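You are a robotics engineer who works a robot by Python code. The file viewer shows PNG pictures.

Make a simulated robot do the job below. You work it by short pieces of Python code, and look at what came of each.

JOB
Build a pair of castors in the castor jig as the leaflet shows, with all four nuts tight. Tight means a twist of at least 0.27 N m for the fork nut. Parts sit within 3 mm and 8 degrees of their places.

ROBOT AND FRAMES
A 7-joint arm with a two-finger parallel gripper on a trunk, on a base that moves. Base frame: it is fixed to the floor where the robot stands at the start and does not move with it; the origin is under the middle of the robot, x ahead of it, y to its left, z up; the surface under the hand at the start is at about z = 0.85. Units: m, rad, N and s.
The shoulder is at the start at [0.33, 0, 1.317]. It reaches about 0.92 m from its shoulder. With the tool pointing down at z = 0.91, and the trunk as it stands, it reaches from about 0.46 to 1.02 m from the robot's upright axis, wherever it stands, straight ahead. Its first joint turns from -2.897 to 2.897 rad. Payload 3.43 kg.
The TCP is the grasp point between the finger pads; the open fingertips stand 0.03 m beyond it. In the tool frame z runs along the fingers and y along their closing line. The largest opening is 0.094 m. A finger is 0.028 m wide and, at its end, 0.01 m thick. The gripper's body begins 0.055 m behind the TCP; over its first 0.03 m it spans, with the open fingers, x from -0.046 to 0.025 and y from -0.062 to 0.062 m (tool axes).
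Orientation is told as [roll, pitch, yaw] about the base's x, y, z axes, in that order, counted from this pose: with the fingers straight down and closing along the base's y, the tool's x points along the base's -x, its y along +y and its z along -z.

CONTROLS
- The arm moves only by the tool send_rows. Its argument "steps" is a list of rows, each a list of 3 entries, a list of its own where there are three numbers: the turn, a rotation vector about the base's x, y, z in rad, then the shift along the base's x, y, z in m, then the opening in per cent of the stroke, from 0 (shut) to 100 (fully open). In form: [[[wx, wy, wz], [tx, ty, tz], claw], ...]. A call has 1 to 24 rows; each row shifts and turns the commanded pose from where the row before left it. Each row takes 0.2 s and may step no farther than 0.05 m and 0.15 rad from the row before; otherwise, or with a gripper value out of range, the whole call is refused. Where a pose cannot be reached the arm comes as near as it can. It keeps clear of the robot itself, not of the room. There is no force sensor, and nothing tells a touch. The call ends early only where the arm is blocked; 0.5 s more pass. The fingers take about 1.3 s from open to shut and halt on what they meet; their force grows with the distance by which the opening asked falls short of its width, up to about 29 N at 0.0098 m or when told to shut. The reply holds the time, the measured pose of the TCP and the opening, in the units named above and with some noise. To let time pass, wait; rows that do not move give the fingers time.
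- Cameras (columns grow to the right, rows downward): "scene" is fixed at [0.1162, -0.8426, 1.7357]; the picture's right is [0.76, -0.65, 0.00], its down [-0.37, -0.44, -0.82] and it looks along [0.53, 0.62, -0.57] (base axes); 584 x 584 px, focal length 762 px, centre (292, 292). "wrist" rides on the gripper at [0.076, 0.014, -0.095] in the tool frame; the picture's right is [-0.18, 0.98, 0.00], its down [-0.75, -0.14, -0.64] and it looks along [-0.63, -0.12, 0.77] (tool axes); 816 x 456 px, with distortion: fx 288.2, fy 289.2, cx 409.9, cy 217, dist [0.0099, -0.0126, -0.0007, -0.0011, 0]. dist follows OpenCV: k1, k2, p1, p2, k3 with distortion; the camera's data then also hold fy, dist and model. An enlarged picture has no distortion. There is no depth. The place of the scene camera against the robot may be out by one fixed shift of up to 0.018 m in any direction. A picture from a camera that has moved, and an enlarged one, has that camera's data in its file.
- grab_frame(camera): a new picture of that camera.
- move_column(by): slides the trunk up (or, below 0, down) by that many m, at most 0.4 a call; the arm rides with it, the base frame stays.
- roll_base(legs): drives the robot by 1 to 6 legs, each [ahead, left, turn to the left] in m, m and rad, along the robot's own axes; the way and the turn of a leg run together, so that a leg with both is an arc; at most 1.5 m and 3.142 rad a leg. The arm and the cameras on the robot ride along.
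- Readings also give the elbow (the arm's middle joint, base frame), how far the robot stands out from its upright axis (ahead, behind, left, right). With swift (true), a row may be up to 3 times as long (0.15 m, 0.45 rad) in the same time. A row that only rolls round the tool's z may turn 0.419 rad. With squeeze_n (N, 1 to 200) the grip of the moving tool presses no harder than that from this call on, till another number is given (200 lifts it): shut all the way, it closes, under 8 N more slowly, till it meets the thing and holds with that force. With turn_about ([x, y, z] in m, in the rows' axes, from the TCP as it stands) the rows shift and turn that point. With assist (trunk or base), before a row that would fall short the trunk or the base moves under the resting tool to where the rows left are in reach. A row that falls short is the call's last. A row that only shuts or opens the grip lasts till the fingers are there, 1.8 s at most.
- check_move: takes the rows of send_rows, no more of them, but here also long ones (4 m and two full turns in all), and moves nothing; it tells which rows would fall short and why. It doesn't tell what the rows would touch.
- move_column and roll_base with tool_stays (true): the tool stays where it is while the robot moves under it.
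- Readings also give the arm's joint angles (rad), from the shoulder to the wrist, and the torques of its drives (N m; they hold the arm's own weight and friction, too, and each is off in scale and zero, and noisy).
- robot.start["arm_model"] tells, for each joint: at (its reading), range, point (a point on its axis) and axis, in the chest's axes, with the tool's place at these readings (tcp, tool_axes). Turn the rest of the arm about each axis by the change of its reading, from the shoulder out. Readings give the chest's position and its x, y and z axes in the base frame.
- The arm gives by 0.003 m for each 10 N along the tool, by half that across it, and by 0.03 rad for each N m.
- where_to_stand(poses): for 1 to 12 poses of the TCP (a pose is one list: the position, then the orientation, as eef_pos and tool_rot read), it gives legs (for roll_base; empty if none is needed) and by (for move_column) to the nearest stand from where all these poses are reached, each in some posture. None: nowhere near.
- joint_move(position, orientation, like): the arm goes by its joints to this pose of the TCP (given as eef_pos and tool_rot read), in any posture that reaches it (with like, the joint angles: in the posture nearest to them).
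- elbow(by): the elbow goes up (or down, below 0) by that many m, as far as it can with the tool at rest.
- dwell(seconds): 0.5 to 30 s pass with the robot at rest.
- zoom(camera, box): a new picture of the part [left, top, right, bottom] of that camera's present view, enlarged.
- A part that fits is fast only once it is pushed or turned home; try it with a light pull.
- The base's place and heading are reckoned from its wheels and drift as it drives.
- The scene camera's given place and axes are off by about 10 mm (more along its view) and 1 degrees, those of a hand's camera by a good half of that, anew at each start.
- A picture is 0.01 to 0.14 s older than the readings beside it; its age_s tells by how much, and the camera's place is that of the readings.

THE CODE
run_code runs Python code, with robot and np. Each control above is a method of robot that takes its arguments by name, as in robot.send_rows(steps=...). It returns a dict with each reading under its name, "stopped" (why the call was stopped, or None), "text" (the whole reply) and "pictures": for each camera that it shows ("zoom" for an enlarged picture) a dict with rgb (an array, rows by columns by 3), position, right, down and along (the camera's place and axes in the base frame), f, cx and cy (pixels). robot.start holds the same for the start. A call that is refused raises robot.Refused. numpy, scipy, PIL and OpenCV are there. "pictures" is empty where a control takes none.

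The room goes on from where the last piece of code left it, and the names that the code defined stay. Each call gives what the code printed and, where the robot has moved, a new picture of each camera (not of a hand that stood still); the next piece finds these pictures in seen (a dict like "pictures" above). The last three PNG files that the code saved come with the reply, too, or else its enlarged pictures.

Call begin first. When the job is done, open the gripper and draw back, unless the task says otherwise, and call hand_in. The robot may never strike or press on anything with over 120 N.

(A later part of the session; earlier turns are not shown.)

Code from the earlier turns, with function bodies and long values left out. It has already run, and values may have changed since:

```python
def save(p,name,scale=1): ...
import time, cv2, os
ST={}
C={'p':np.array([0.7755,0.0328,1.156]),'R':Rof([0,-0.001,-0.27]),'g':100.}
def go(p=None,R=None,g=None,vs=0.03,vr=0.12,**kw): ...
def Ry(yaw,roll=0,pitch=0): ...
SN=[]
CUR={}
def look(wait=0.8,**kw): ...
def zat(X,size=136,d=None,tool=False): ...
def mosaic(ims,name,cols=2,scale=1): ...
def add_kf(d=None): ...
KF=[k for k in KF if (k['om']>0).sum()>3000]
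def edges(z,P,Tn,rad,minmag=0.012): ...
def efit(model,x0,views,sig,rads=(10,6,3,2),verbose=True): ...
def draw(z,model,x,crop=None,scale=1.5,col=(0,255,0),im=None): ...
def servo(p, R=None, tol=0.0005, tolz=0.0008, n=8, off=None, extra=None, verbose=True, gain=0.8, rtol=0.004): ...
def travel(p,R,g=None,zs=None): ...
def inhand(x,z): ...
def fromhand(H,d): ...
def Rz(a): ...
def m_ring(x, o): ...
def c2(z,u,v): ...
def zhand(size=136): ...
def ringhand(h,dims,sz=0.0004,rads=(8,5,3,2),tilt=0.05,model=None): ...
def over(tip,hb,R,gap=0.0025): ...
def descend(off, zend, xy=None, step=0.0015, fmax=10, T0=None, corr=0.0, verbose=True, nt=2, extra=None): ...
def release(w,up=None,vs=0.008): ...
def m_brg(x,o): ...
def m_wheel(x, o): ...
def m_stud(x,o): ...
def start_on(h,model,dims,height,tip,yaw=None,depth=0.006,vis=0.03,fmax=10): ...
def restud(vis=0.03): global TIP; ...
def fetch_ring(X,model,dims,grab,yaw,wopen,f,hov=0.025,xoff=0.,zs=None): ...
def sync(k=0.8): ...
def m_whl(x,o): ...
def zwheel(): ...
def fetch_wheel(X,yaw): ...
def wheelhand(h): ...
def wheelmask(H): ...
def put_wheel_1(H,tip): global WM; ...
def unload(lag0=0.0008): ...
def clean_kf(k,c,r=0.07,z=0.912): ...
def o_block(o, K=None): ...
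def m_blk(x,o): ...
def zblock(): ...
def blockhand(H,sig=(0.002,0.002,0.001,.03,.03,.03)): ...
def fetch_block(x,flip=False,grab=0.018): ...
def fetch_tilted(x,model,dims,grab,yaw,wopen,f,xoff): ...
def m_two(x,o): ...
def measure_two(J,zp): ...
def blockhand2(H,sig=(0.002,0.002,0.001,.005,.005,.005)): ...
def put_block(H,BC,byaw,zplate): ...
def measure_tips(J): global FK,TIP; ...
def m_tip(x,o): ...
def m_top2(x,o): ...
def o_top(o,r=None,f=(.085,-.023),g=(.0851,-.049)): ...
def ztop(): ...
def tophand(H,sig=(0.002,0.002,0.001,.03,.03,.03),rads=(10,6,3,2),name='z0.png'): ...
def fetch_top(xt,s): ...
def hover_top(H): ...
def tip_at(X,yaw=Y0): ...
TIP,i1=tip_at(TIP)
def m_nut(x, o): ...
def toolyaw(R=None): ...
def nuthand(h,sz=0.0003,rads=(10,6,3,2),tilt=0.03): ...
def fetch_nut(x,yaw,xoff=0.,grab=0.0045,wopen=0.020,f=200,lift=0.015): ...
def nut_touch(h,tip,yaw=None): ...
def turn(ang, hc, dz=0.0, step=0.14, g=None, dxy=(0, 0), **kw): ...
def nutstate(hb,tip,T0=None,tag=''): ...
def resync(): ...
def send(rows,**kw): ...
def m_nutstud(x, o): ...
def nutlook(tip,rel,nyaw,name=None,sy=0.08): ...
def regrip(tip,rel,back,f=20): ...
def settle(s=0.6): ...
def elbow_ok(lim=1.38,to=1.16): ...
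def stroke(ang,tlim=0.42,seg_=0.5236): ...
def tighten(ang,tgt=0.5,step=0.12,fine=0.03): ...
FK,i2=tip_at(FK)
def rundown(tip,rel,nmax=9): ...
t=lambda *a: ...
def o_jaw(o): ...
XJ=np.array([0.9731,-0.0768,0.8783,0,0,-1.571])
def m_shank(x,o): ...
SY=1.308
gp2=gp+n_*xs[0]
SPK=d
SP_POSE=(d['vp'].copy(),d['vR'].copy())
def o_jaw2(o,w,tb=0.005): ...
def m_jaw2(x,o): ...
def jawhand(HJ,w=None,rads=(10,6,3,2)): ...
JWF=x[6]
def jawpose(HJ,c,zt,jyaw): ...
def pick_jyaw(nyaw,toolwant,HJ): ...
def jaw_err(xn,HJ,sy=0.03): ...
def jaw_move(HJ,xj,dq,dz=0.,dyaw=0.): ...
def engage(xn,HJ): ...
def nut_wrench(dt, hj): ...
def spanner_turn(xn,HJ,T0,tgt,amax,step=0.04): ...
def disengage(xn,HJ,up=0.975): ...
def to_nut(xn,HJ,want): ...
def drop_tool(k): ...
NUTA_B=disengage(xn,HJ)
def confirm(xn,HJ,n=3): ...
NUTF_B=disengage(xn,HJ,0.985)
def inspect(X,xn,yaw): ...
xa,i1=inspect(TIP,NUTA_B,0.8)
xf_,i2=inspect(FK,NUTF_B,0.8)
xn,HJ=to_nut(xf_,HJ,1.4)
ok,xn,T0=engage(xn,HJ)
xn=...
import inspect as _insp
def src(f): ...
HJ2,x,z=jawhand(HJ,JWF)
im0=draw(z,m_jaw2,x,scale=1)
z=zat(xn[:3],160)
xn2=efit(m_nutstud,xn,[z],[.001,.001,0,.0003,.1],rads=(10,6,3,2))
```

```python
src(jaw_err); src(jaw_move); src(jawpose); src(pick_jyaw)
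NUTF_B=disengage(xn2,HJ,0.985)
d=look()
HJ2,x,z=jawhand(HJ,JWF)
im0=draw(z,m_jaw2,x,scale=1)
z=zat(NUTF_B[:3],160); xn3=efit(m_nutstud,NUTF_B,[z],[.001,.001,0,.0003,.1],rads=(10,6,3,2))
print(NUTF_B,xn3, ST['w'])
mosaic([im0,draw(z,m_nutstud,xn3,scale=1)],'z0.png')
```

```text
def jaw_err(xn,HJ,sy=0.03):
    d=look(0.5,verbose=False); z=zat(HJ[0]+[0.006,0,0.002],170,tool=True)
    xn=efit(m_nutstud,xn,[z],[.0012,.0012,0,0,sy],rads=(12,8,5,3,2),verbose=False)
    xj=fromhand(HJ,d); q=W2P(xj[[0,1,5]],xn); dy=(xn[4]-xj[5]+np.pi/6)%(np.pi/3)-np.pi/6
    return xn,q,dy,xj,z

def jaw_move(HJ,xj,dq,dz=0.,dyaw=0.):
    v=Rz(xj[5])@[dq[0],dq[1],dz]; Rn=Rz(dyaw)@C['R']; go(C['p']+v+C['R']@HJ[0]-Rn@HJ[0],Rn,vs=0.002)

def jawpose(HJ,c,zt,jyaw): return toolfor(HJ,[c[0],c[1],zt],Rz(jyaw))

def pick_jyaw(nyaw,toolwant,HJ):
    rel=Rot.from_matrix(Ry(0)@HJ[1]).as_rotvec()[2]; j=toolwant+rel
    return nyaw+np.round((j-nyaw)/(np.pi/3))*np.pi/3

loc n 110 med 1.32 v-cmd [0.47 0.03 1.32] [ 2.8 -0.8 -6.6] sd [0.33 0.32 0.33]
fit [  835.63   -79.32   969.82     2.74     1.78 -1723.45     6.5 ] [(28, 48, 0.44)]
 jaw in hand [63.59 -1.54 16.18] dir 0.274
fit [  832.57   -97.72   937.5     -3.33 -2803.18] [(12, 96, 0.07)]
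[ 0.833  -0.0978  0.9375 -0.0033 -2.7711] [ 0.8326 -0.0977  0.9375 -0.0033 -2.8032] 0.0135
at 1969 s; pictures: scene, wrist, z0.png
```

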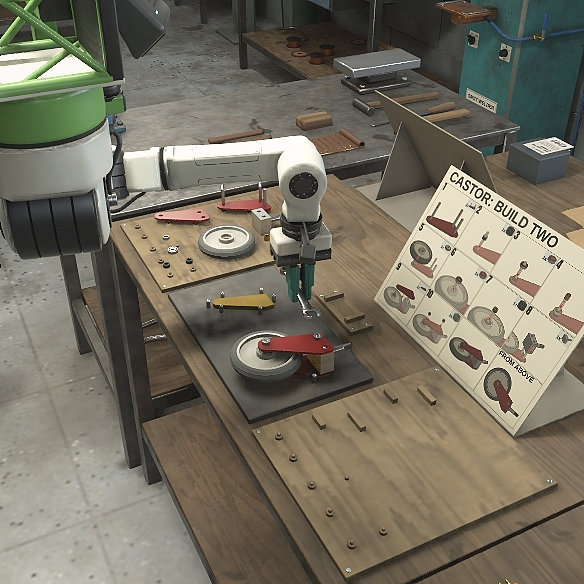

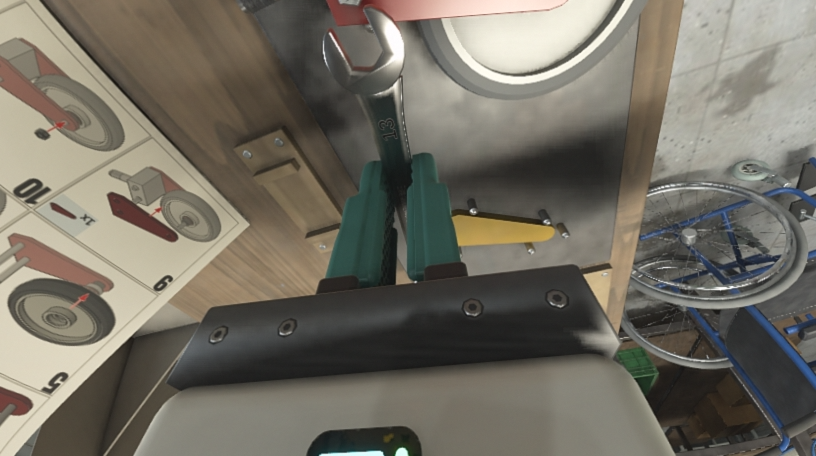

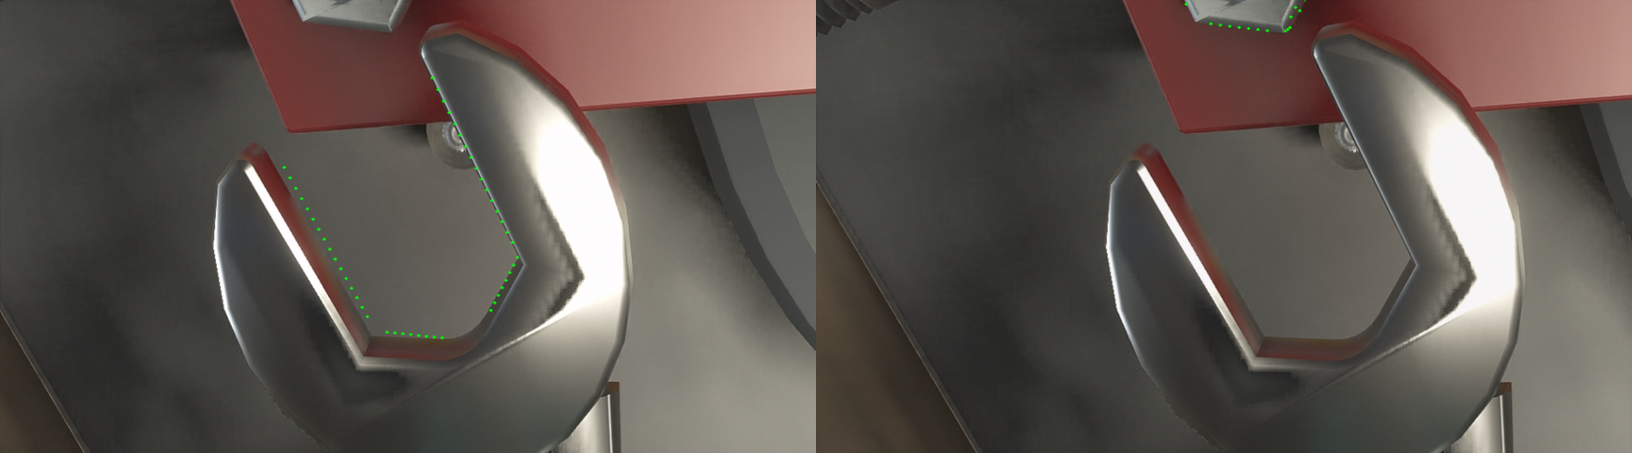

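```python
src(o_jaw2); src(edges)
d=look()
z=zat(HJ[0]+[0.002,0,0.002],160,tool=True); x0=fromhand(HJ,d)
ims=[]
for dz in [0,0.002,0.004]:
    # slide along the ray to the camera
    r=z['o']-x0[:3]; r/=r[2]
    x1=np.r_[x0[:3]+r*dz,x0[3:],JWF]
    ims.append(draw(z,m_jaw2,x1,scale=1))
mosaic(ims[:2],'z0.png'); save(ims[2],'z1.png')
print(len(SN))
```

```text
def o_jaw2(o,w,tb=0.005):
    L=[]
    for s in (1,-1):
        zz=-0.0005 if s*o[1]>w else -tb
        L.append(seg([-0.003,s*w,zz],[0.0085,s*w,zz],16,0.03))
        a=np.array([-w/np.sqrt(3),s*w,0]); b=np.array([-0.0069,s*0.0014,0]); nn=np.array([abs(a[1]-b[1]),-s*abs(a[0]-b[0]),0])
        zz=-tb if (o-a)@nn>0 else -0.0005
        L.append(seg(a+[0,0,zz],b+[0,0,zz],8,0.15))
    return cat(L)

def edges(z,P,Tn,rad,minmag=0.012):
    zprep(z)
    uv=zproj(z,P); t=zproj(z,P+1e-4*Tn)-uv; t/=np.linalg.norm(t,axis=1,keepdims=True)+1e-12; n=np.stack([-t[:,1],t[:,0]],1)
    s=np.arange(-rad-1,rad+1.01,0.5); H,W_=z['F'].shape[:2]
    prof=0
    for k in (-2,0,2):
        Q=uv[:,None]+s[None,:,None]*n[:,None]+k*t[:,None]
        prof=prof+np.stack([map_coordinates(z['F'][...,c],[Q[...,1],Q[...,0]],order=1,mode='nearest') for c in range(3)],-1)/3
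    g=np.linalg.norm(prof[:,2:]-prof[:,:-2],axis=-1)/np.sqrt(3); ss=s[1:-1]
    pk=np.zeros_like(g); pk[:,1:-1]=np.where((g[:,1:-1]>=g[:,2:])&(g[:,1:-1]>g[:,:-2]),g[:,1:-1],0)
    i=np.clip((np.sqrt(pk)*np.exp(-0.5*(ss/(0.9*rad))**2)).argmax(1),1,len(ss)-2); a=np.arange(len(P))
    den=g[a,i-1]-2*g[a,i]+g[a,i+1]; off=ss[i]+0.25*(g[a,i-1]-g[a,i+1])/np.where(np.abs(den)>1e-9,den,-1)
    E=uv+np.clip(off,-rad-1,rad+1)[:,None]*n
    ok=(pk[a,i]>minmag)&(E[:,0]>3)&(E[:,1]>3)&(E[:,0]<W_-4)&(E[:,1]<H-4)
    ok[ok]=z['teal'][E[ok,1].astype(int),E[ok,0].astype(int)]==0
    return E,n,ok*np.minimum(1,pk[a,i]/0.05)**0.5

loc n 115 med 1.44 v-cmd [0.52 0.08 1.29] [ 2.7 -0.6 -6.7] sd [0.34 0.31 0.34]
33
at 1970 s; pictures: scene, wrist, z0.png, z1.png
```

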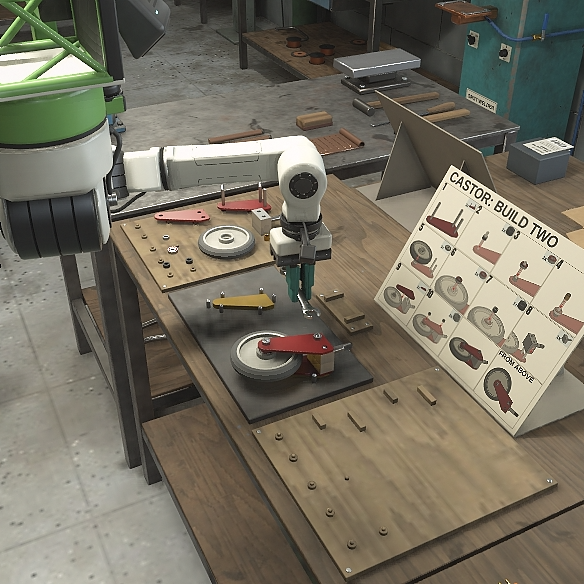

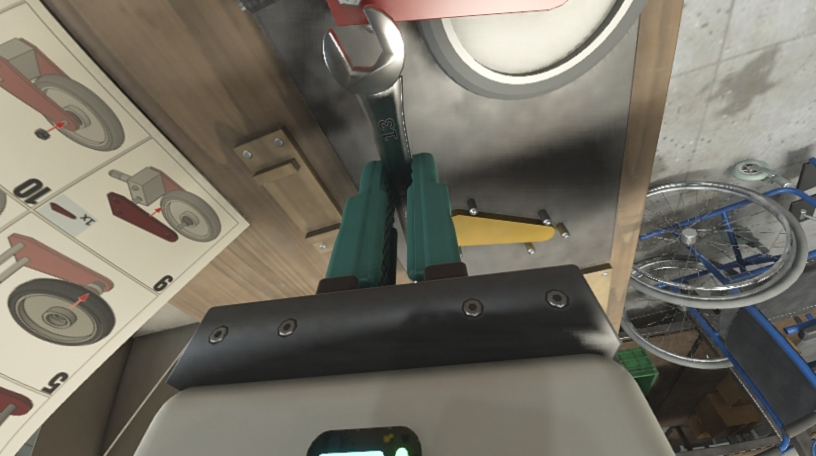

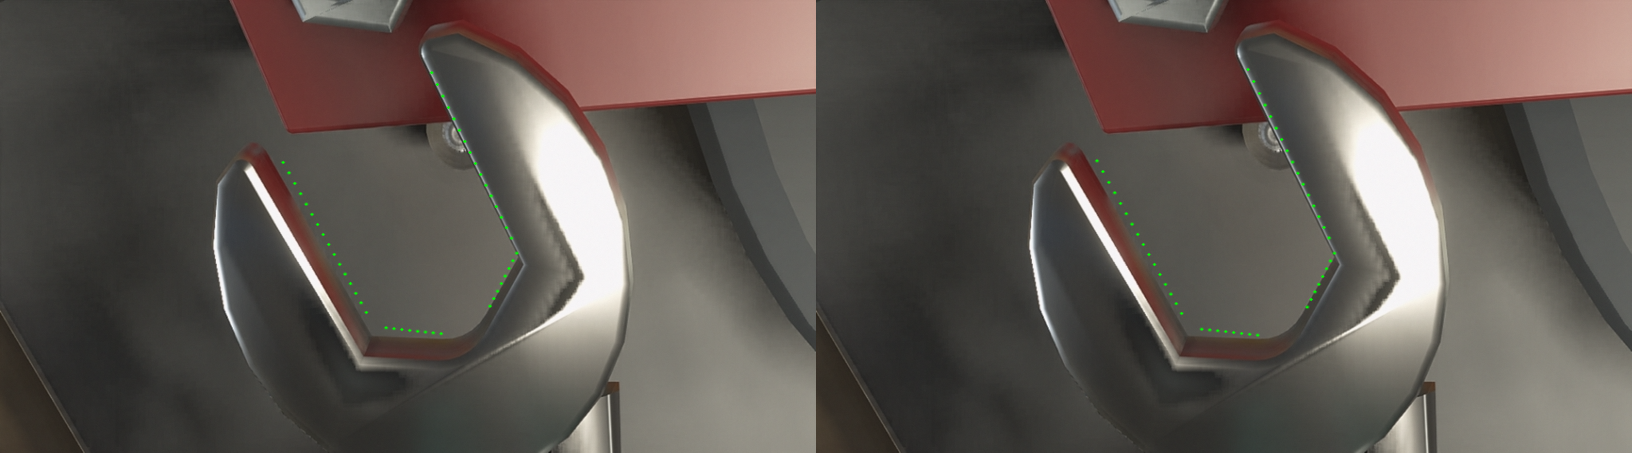

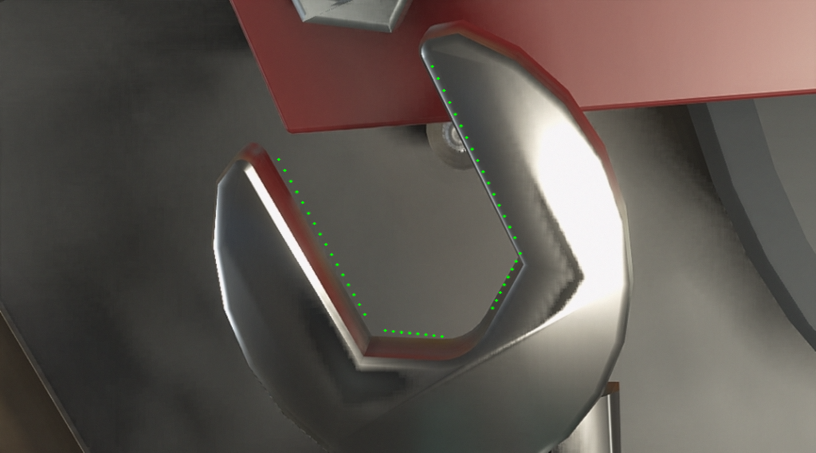

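```python
x1=np.r_[x0,JWF]; x1[:3]+=d['vR']@[-0.0004,-0.0004,0]
x=efit(m_jaw2,x1,[z],[.001,.001,0,0,0,.04,.0004],rads=(14,10,6,3,2))
H=inhand(x,z); print(H[0]*1e3,(x[5]-toolyaw(z['tR']))%(2*np.pi)-np.pi)
im0=draw(z,m_jaw2,x,scale=1)
print([ (i,round(s.get('t',0) if isinstance(s,dict) else 0,0)) for i,s in enumerate(SN)], SN[-1].keys())
a=SN[-1]['rgb'][0:230,290:460]
ims=[cv2.resize(SN[i]['rgb'][0:230,290:460],None,fx=2,fy=2,interpolation=cv2.INTER_CUBIC) for i in (0,8,16,-1)]
save(np.hstack(ims),'z1.png'); save(im0,'z0.png')
```

```text
fit [  835.9    -79.37   969.79     2.57     1.88 -1715.94     6.77] [(46, 48, 0.16)]
[63.5807 -1.7922 16.1812] 0.28111121006714734
[(0, 0), (1, 0), (2, 0), (3, 0), (4, 0), (5, 0), (6, 0), (7, 0), (8, 0), (9, 0), (10, 0), (11, 0), (12, 0), (13, 0), (14, 0), (15, 0), (16, 0), (17, 0), (18, 0), (19, 0), (20, 0), (21, 0), (22, 0), (23, 0), (24, 0), (25, 0), (26, 0), (27, 0), (28, 0), (29, 0), (30, 0), (31, 0), (32, 0)] dict_keys(['pic', 'cp', 'cR', 'rp', 'rR', 'q', 'w', 'o', 'om', 'op', 'f', 'vp', 'vR', 'X', 'good', 'P', 'sz'])
Traceback (most recent call last):
  File "code103", line 7, in <module>
    a=SN[-1]['rgb'][0:230,290:460]
      ~~~~~~^^^^^^^
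KeyError: 'rgb'
at 1970 s; pictures: none, as the robot has not moved
```

```python
print([(i,round(s['w'],4),np.round(s['cp'],3).tolist()) for i,s in enumerate(SN)])
print([(i,round(s['w'],4),np.round(s['cp'],3).tolist()) for i,s in enumerate(KF)][-12:])
ks=[k for k in KF if abs(k['w']-0.0135)<0.001]
ims=[cv2.resize(s['pic']['rgb'][0:200,300:450],None,fx=2.5,fy=2.5,interpolation=cv2.INTER_CUBIC) for s in ks[:1]+ks[-2:]+[SN[-1]]]
save(np.hstack(ims),'z1.png'); save(im0,'z0.png')
```

```text
[(0, 0.0937, [0.776, 0.033, 1.156]), (1, 0.0937, [0.74, -0.05, 1.08]), (2, 0.0937, [0.72, -0.15, 1.04]), (3, 0.0937, [0.7, -0.28, 1.04]), (4, 0.0937, [0.8, -0.28, 1.04]), (5, 0.0937, [0.83, -0.12, 1.02]), (6, 0.0937, [0.78, -0.08, 0.99]), (7, 0.0937, [0.76, -0.15, 1.04]), (8, 0.0937, [0.76, -0.15, 1.03]), (9, 0.0937, [0.74, -0.2, 1.05]), (10, 0.0937, [0.74, -0.2, 1.04]), (11, 0.0937, [0.76, -0.18, 1.04]), (12, 0.0937, [0.74, -0.2, 1.04]), (13, 0.0937, [0.76, -0.2, 1.04]), (14, 0.0937, [0.76, -0.2, 1.04]), (15, 0.0937, [0.76, -0.15, 1.03]), (16, 0.0937, [0.72, -0.2, 1.05]), (17, 0.0937, [0.7, -0.33, 1.0]), (18, 0.0937, [0.78, -0.22, 1.01]), (19, 0.0939, [0.76, -0.06, 0.935]), (20, 0.0939, [0.76, -0.06, 0.99]), (21, 0.0939, [0.72, -0.04, 0.98]), (22, 0.0939, [0.8, -0.03, 0.98]), (23, 0.0939, [0.76, -0.06, 0.98]), (24, 0.0939, [0.76, -0.06, 0.98]), (25, 0.0939, [0.86, -0.05, 0.99]), (26, 0.0939, [0.92, 0.0, 0.99]), (27, 0.0939, [0.87, -0.22, 0.99]), (28, 0.0939, [0.85, -0.33, 0.98]), (29, 0.0939, [0.74, -0.36, 0.98]), (30, 0.0939, [0.64, -0.36, 0.98]), (31, 0.0939, [0.66, -0.24, 0.98]), (32, 0.0939, [0.73, -0.2, 0.98])]
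[(59, 0.0699, [0.645, -0.41, 0.93]), (60, 0.0203, [0.679, -0.434, 0.911]), (61, 0.0295, [0.832, -0.095, 0.972]), (62, 0.0203, [0.615, -0.426, 0.911]), (63, 0.0936, [0.94, 0.021, 0.961]), (64, 0.0596, [0.945, -0.06, 0.94]), (65, 0.0596, [0.96, -0.04, 0.945]), (66, 0.0596, [0.975, -0.02, 0.94]), (67, 0.0295, [0.988, -0.014, 0.919]), (68, 0.0295, [0.989, -0.016, 0.895]), (69, 0.0135, [0.838, -0.029, 0.964]), (70, 0.0135, [0.829, -0.029, 0.964])]
at 1970 s; pictures: z1.png, z0.png
```

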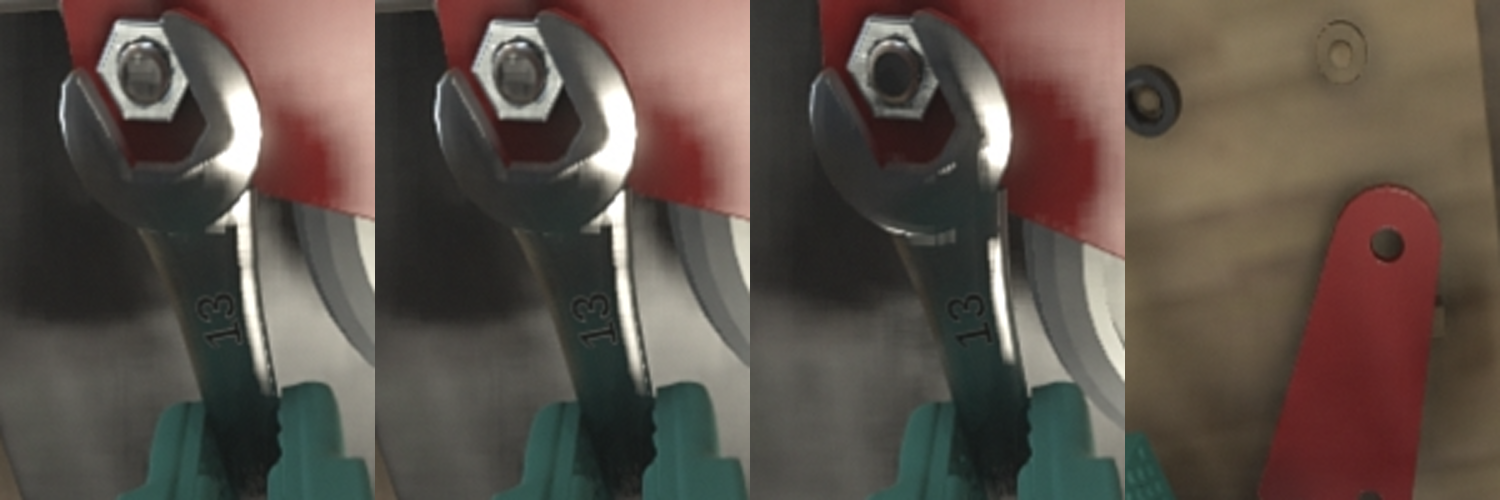

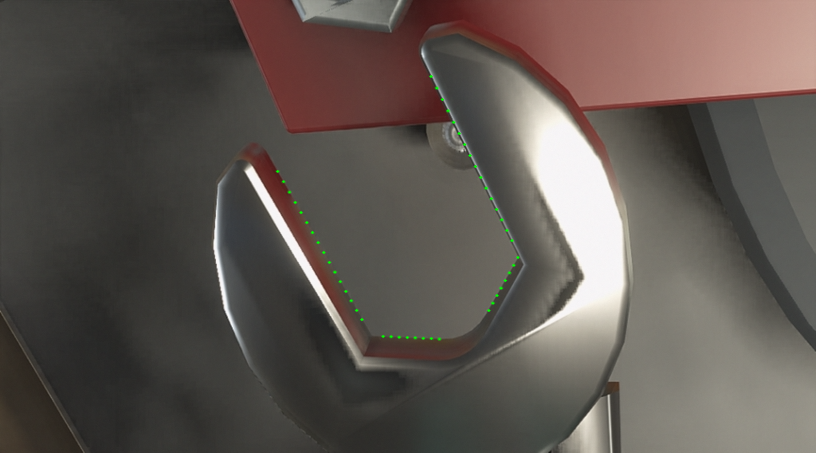

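```python
ims=[cv2.resize(s['pic']['rgb'][0:200,300:450],None,fx=3.5,fy=3.5,interpolation=cv2.INTER_CUBIC) for s in ks[:1]+[CUR['d']]]
ims.append(((ims[0].astype(int)+ims[1])//2).astype(np.uint8))
save(np.hstack(ims),'z1.png')
```

```text
at 1970 s; pictures: z1.png
```

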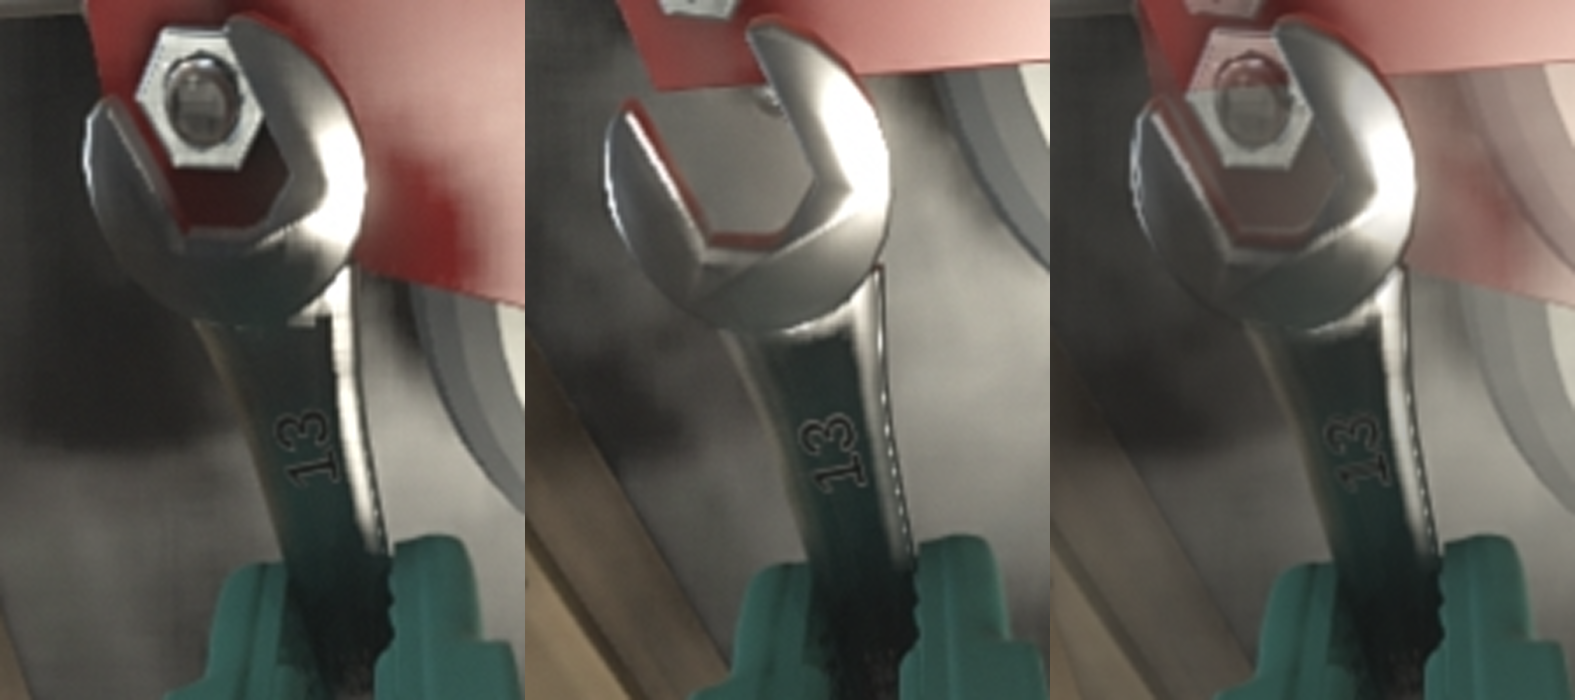

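```python
r=z['o']-x[:3]; r/=r[2]
x1=np.r_[x[:3]+r*0.002,x[3:6],0.00665]
x=efit(m_jaw2,x1,[z],[.001,.001,0,0,0,.04,.0004],rads=(6,3,2))
HJ=inhand(x,z); JWF=x[6]; print(HJ[0]*1e3,JWF,xa,NUTA_B)
xa2,HJ=to_nut(NUTA_B,HJ,0.8)
```

```text
fit [  835.47   -79.57   971.79     2.57     1.88 -1715.68     6.66] [(45, 48, 0.22)]
[63.9309 -1.4811 14.1809] 0.006664752216542184 [ 0.7582 -0.0514  0.9375 -0.0032 -0.2408] [ 0.7576 -0.052   0.9375 -0.0031 -0.2331]
tool [ 0.8146 -0.0154  0.9613] 0.5327167101774373
loc n 46 med 1.49 v-cmd [ 0.84 -0.05  0.93] [ 0.6 -1.7 -8.7] sd [0.26 0.38 0.26]
230 of 259
181 of 230
181 of 181
fit [  760.9    -48.69   947.82     2.24    -0.14 -2342.02     6.66] [(48, 48, 0.62)]
 jaw in hand [63.95 -1.53 14.18] dir 0.276
fit [ 758.49  -51.31  937.5    -3.06 -235.11] [(89, 96, 0.45)]
at 1974 s; pictures: scene, wrist, z0.png
```

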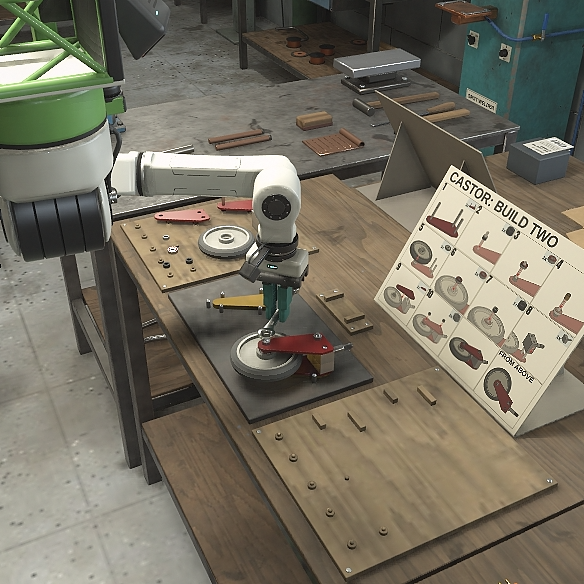

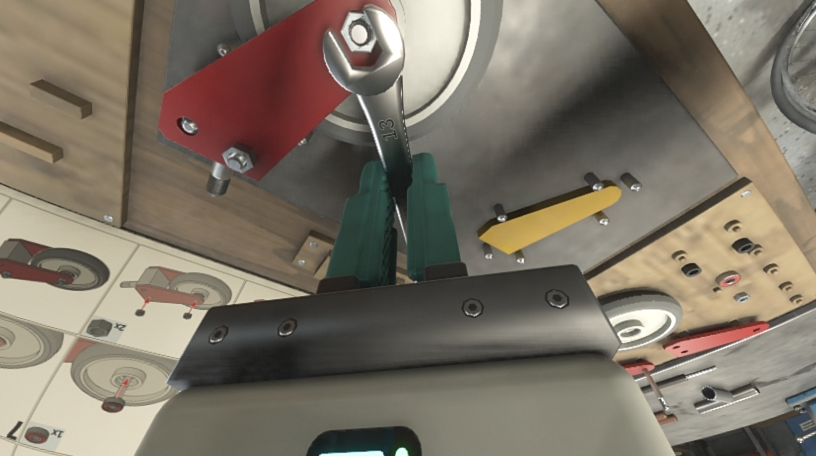

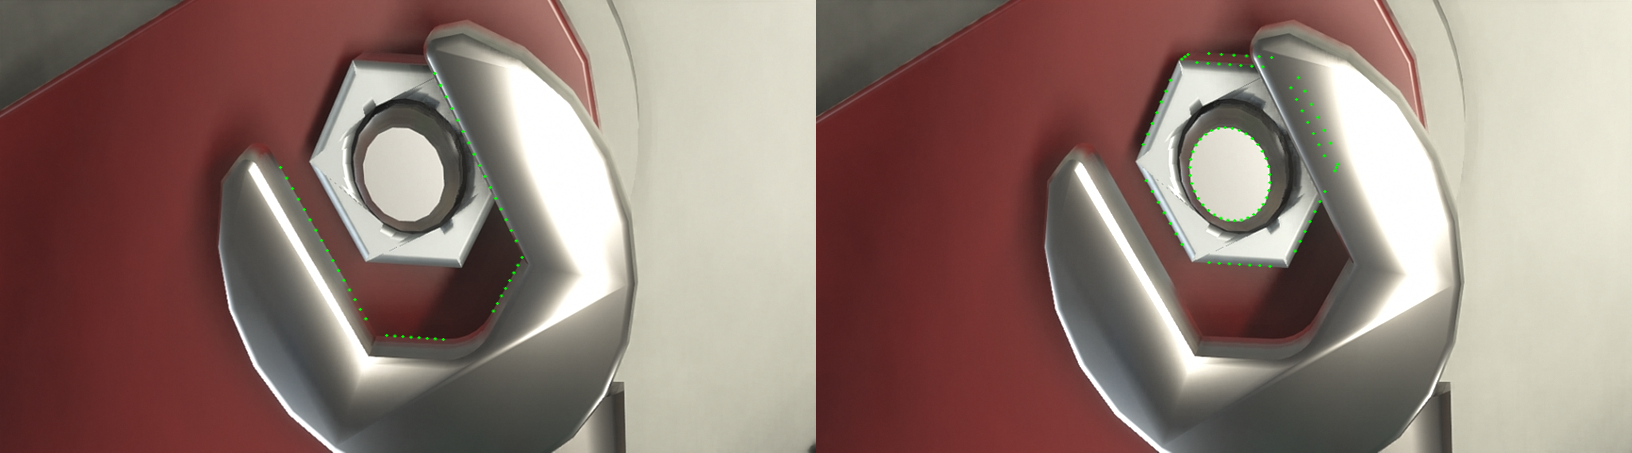

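```python
ok,xa2,T0=engage(xa2,HJ)
print(ok)
if ok:
    xa2,done,t=spanner_turn(xa2,HJ,T0,0.45,0.22,0.025)
```

```text
pre [15.08  0.3 ] dyaw -0.010 dz 1.88
 pre [15.52 -0.12] dyaw -0.001 dz 0.11
 in [14.28 -0.07] dyaw 0.005 dz -0.48 F [-2.1  0.6 -1.1]
 in [14.23 -0.08] dyaw 0.015 dz -0.10 F [-1.8 -0.6 -1.2]
 in [13.02 -0.01] dyaw 0.022 dz 0.31 F [-3.2  0.7  0.3]
 in [10.15  0.13] dyaw 0.013 dz 0.30 F [-0.4  0.  -0.9]
 in [9.34 0.08] dyaw 0.014 dz -0.31 F [-1.1  0.  -0.1]
 in [7.66 0.06] dyaw 0.017 dz 0.56 F [-0.7 -1.7  0.2]
 in [6.8  0.04] dyaw 0.022 dz -0.01 F [-1.6 -0.4  0. ]
 in [5.   0.06] dyaw 0.027 dz -0.52 F [-1.4 -0.4  1. ]
 in [3.12 0.06] dyaw 0.031 dz -0.08 F [-1.4 -0.3  0.2]
 in [2.34 0.07] dyaw 0.030 dz 0.32 F [-1.2 -0.8 -0.6]
 in [0.74 0.04] dyaw 0.032 dz 0.68 F [-1.2 -1.7 -0. ]
True
 0.03 nut turned -0.002 T -0.00 t7 -0.07 F [-2.  -0.5  0.5] q [0.7 0.2] w 0.0135
 0.05 nut turned 0.009 T 0.25 t7 0.11 F [-2.5 -1.5  1.8] q [0.8 0.3] w 0.0135
 0.08 nut turned 0.034 T 0.43 t7 0.14 F [-3.3 -3.7  1.8] q [0.8 0.5] w 0.0135
 0.10 nut turned 0.064 T 0.44 t7 0.12 F [-4.3 -4.   1.3] q [0.8 0.6] w 0.0135
 0.12 nut turned 0.085 T 0.50 t7 0.19 F [-4.2 -3.9  2.7] q [0.8 0.7] w 0.0135
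at 2029 s; pictures: scene, wrist, z1.png
```

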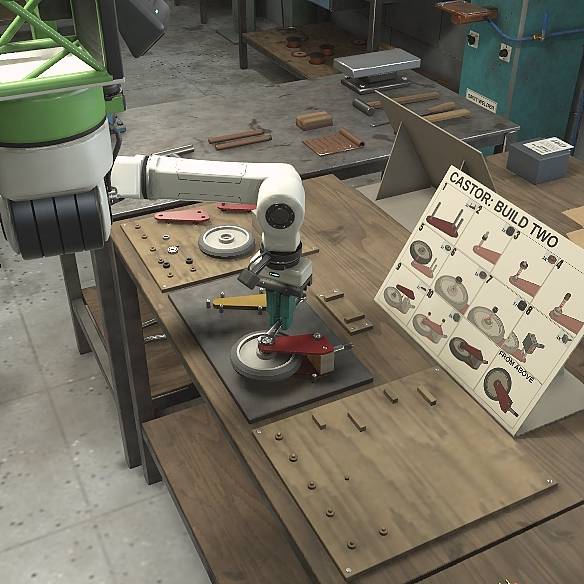

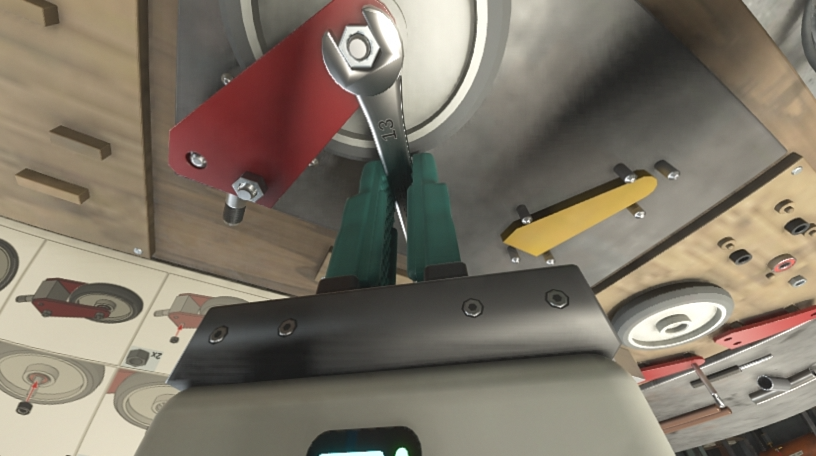

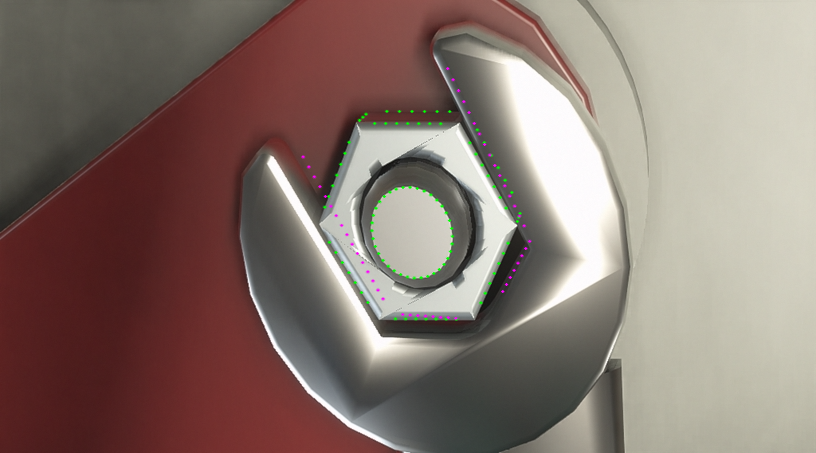

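```python
xa2,done,t=spanner_turn(xa2,HJ,T0,0.6,0.1,0.025)
confirm(xa2,HJ)
NUTA_B=disengage(xa2,HJ,0.985)
print(NUTA_B, SP_POSE, gp2, XJ, SY)
```

```text
0.03 nut turned 0.014 T 0.64 t7 0.31 F [-3.9 -4.2  2.3] q [0.9 1.1] w 0.0136
  backed 0.03 loaded minus now: T 0.31 t7 0.27 F [ 0.   0.7 -0.2]
  backed 0.06 loaded minus now: T 0.58 t7 0.39 F [0.5 3.6 1.9]
  backed 0.09 loaded minus now: T 0.64 t7 0.45 F [1.7 4.2 2. ]
[ 0.7575 -0.0525  0.9375 -0.0031 -0.2723] (array([ 0.9888, -0.0152,  0.8946]), array([[-0.2614, -0.9652, -0.0031],
       [-0.9652,  0.2614,  0.0021],
       [-0.0013,  0.0035, -1.    ]])) [ 0.9883 -0.0156  0.8675] [ 0.9731 -0.0768  0.8783  0.      0.     -1.571 ] 1.308
at 2063 s; pictures: scene, wrist, z1.png
```

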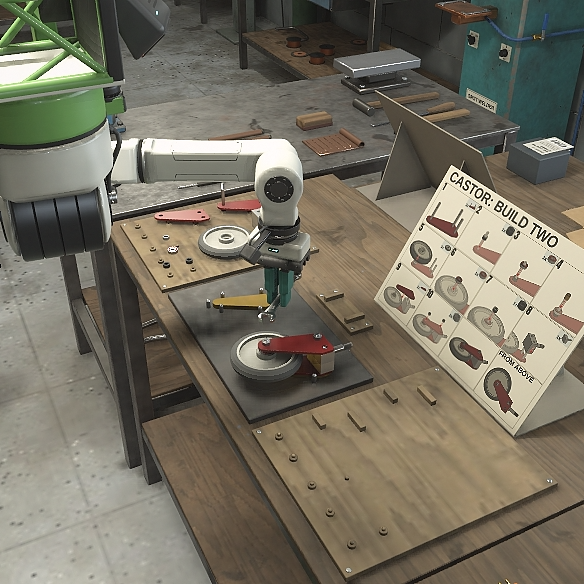

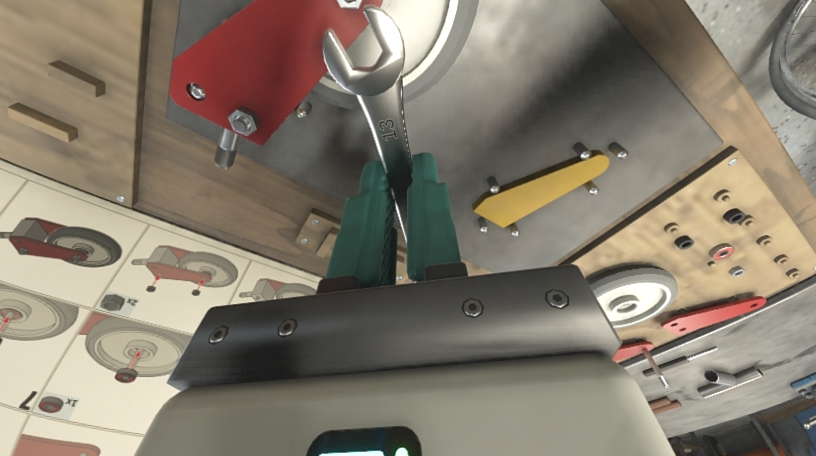

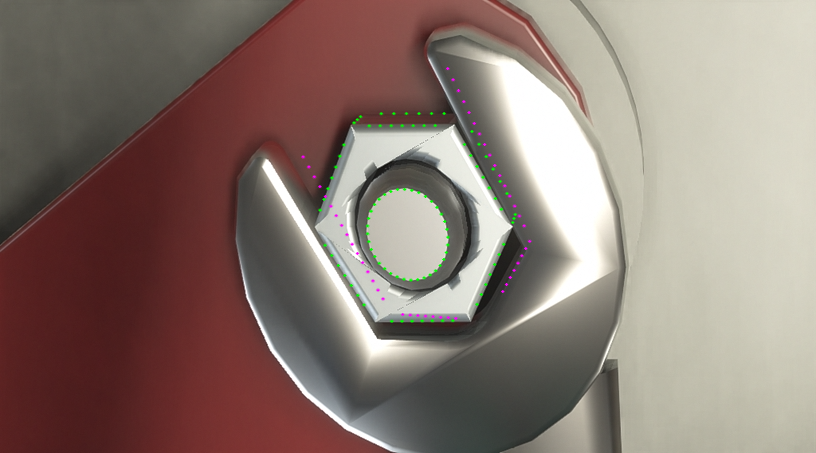

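```python
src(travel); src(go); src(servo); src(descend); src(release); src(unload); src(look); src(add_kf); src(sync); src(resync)
go(C['p']+Rz(toolyaw(C['R']))@[-0.04,0.02,0],vs=0.01)
d=look(); z=zat(NUTA_B[:3],140); x=efit(m_nutstud,NUTA_B,[z],[.0015,.0015,0,.0003,.1],rads=(14,10,6,3,2)); save(draw(z,m_nutstud,x,scale=1),'z0.png')
```

```text
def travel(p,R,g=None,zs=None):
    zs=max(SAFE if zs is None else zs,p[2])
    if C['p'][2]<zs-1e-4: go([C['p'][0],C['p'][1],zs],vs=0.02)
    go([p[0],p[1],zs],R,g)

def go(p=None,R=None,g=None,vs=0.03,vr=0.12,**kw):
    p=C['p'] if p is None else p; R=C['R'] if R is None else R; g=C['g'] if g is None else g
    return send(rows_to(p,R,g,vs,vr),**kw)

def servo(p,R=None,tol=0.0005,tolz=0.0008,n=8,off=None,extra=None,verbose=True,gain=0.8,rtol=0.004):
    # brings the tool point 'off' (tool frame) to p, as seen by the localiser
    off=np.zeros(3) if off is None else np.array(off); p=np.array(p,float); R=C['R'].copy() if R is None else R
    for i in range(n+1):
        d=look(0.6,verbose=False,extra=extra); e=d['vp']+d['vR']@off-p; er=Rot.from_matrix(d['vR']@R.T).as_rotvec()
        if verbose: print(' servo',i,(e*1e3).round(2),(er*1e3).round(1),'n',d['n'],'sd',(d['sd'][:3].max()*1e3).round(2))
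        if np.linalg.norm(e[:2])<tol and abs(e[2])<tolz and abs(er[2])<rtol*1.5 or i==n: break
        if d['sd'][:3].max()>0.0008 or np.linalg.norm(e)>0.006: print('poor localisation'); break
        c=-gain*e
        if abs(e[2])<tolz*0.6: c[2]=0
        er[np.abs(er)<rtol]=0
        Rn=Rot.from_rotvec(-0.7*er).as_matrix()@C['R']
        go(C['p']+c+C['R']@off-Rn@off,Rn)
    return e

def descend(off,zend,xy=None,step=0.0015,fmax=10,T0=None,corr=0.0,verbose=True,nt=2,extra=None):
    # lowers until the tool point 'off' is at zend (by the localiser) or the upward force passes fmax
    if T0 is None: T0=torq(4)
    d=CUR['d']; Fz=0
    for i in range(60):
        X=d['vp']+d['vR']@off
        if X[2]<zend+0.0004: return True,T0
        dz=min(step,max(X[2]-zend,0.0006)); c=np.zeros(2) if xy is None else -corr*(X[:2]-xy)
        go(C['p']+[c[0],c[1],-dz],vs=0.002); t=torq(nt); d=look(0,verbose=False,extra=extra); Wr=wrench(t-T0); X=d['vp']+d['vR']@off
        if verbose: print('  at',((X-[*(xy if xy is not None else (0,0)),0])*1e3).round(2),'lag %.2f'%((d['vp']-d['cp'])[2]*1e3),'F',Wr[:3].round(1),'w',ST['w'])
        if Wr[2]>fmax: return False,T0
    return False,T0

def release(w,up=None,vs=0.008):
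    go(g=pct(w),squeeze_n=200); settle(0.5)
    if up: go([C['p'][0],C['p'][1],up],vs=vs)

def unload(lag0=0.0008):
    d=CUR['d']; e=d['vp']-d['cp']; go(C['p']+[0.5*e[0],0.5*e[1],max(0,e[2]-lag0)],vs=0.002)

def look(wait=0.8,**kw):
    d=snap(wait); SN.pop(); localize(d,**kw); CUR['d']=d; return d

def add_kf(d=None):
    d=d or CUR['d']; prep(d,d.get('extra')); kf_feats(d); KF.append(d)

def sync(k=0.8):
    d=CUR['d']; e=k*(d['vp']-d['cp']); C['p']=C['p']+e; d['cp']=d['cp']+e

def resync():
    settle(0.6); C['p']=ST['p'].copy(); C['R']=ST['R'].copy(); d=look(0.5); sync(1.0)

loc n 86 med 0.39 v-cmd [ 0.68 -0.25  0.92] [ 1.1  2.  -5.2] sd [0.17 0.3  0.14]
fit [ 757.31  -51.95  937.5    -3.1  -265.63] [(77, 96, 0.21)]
at 2065 s; pictures: scene, wrist, z0.png
```

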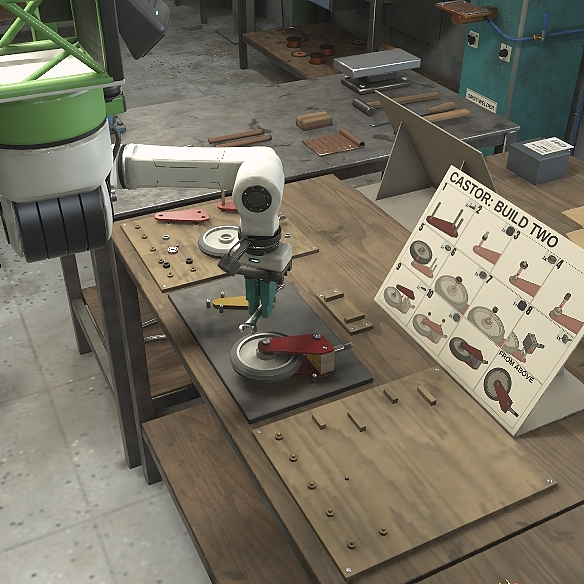

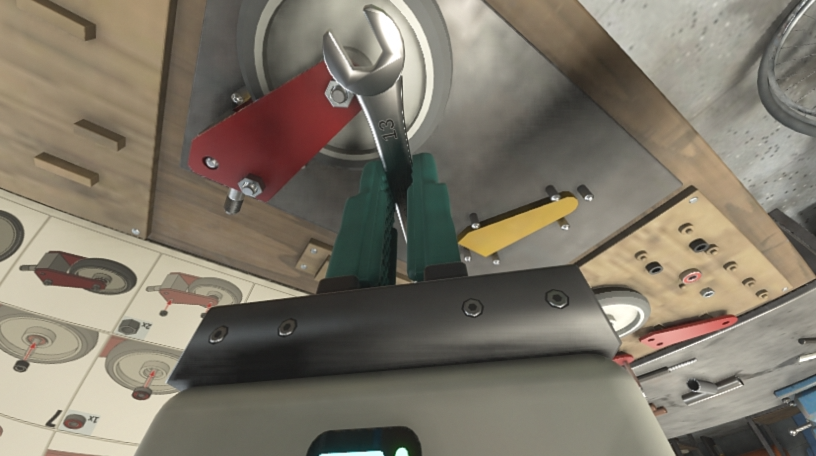

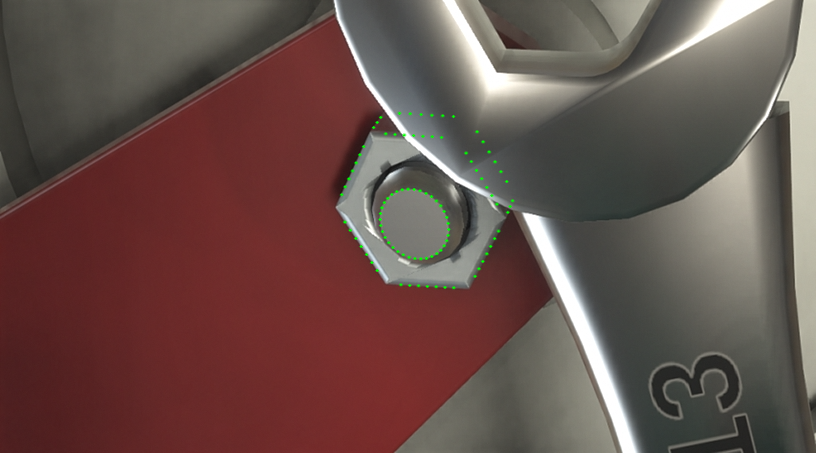

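```python
elbow_ok()
travel(SP_POSE[0],Ry(SY))
go([SP_POSE[0][0],SP_POSE[0][1],0.92],vs=0.01)
d=look()
HJ2,x,z=jawhand(HJ,JWF)
print(ST['q'] if 'q' in ST else ST.keys())
save(np.vstack([SPK['pic']['rgb'],d['pic']['rgb']]),'z1.png')
```

```text
loc n 211 med 0.81 v-cmd [ 0.82  0.5  -0.18] [-0.5 -2.6 -1.8] sd [0.09 0.05 0.07]
fit [  974.53   -76.72   905.64     1.67    -7.29 -1562.6      6.66] [(48, 48, 0.53)]
 jaw in hand [63.83 -1.59 14.18] dir 0.273
[-1.058  1.168  1.494  1.148 -1.171 -1.471 -1.669]
at 2070 s; pictures: scene, wrist, z1.png
```

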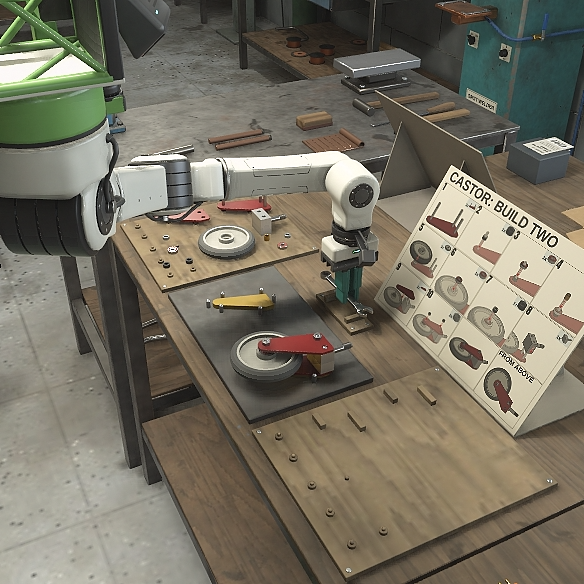

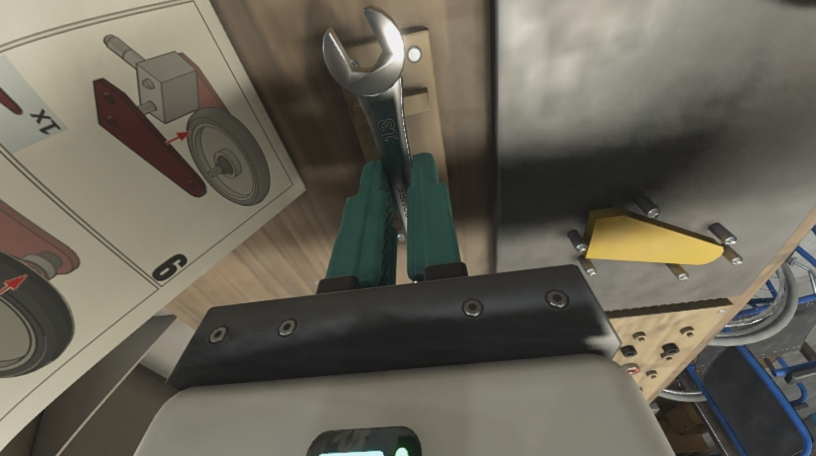

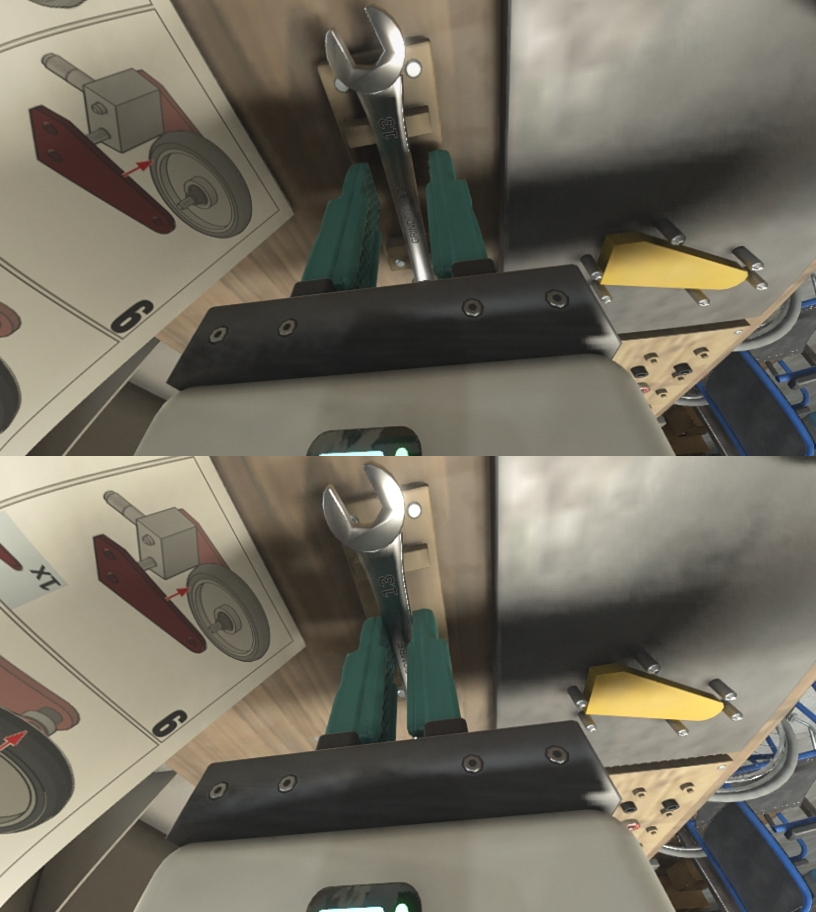

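```python
sync(1.0)
e=servo([SP_POSE[0][0],SP_POSE[0][1],0.902],SP_POSE[1],n=0) if False else None
go([SP_POSE[0][0],SP_POSE[0][1],0.903],vs=0.004)
e=servo([SP_POSE[0][0],SP_POSE[0][1],0.902],Ry(SY),tol=0.0008,tolz=0.0015,n=3)
ok,T0=descend(np.zeros(3),0.8945,SP_POSE[0][:2],step=0.0012,fmax=4,corr=0.3)
print(ok)
```

```text
servo 0 [-0.88 -0.15  0.07] [-0.5 -3.7 -1.8] n 192 sd 0.07
 servo 1 [ 0.01 -0.77 -0.59] [-0.4 -4.1 -1.9] n 186 sd 0.08
  at [ -0.45  -0.03 900.75] lag -1.05 F [ 0.3 -0.1 -0.4] w 0.0135
  at [ -0.02   0.09 899.37] lag -1.23 F [-0.5 -0.1 -0.7] w 0.0135
  at [  0.14   0.12 898.72] lag -0.68 F [ 0.7 -0.4  0.1] w 0.0135
  at [ -0.34  -0.58 897.12] lag -1.08 F [ 0.8 -0.   1.2] w 0.0135
  at [ -0.02  -0.45 896.46] lag -0.54 F [-2.4 -0.9  2.7] w 0.0135
  at [  0.13  -0.35 895.56] lag -0.24 F [-0.2 -0.9  2.2] w 0.0135
  at [  0.25  -0.25 894.64] lag -0.10 F [ 1.8 -1.1  1.3] w 0.0135
True
at 2085 s; pictures: scene, wrist
```

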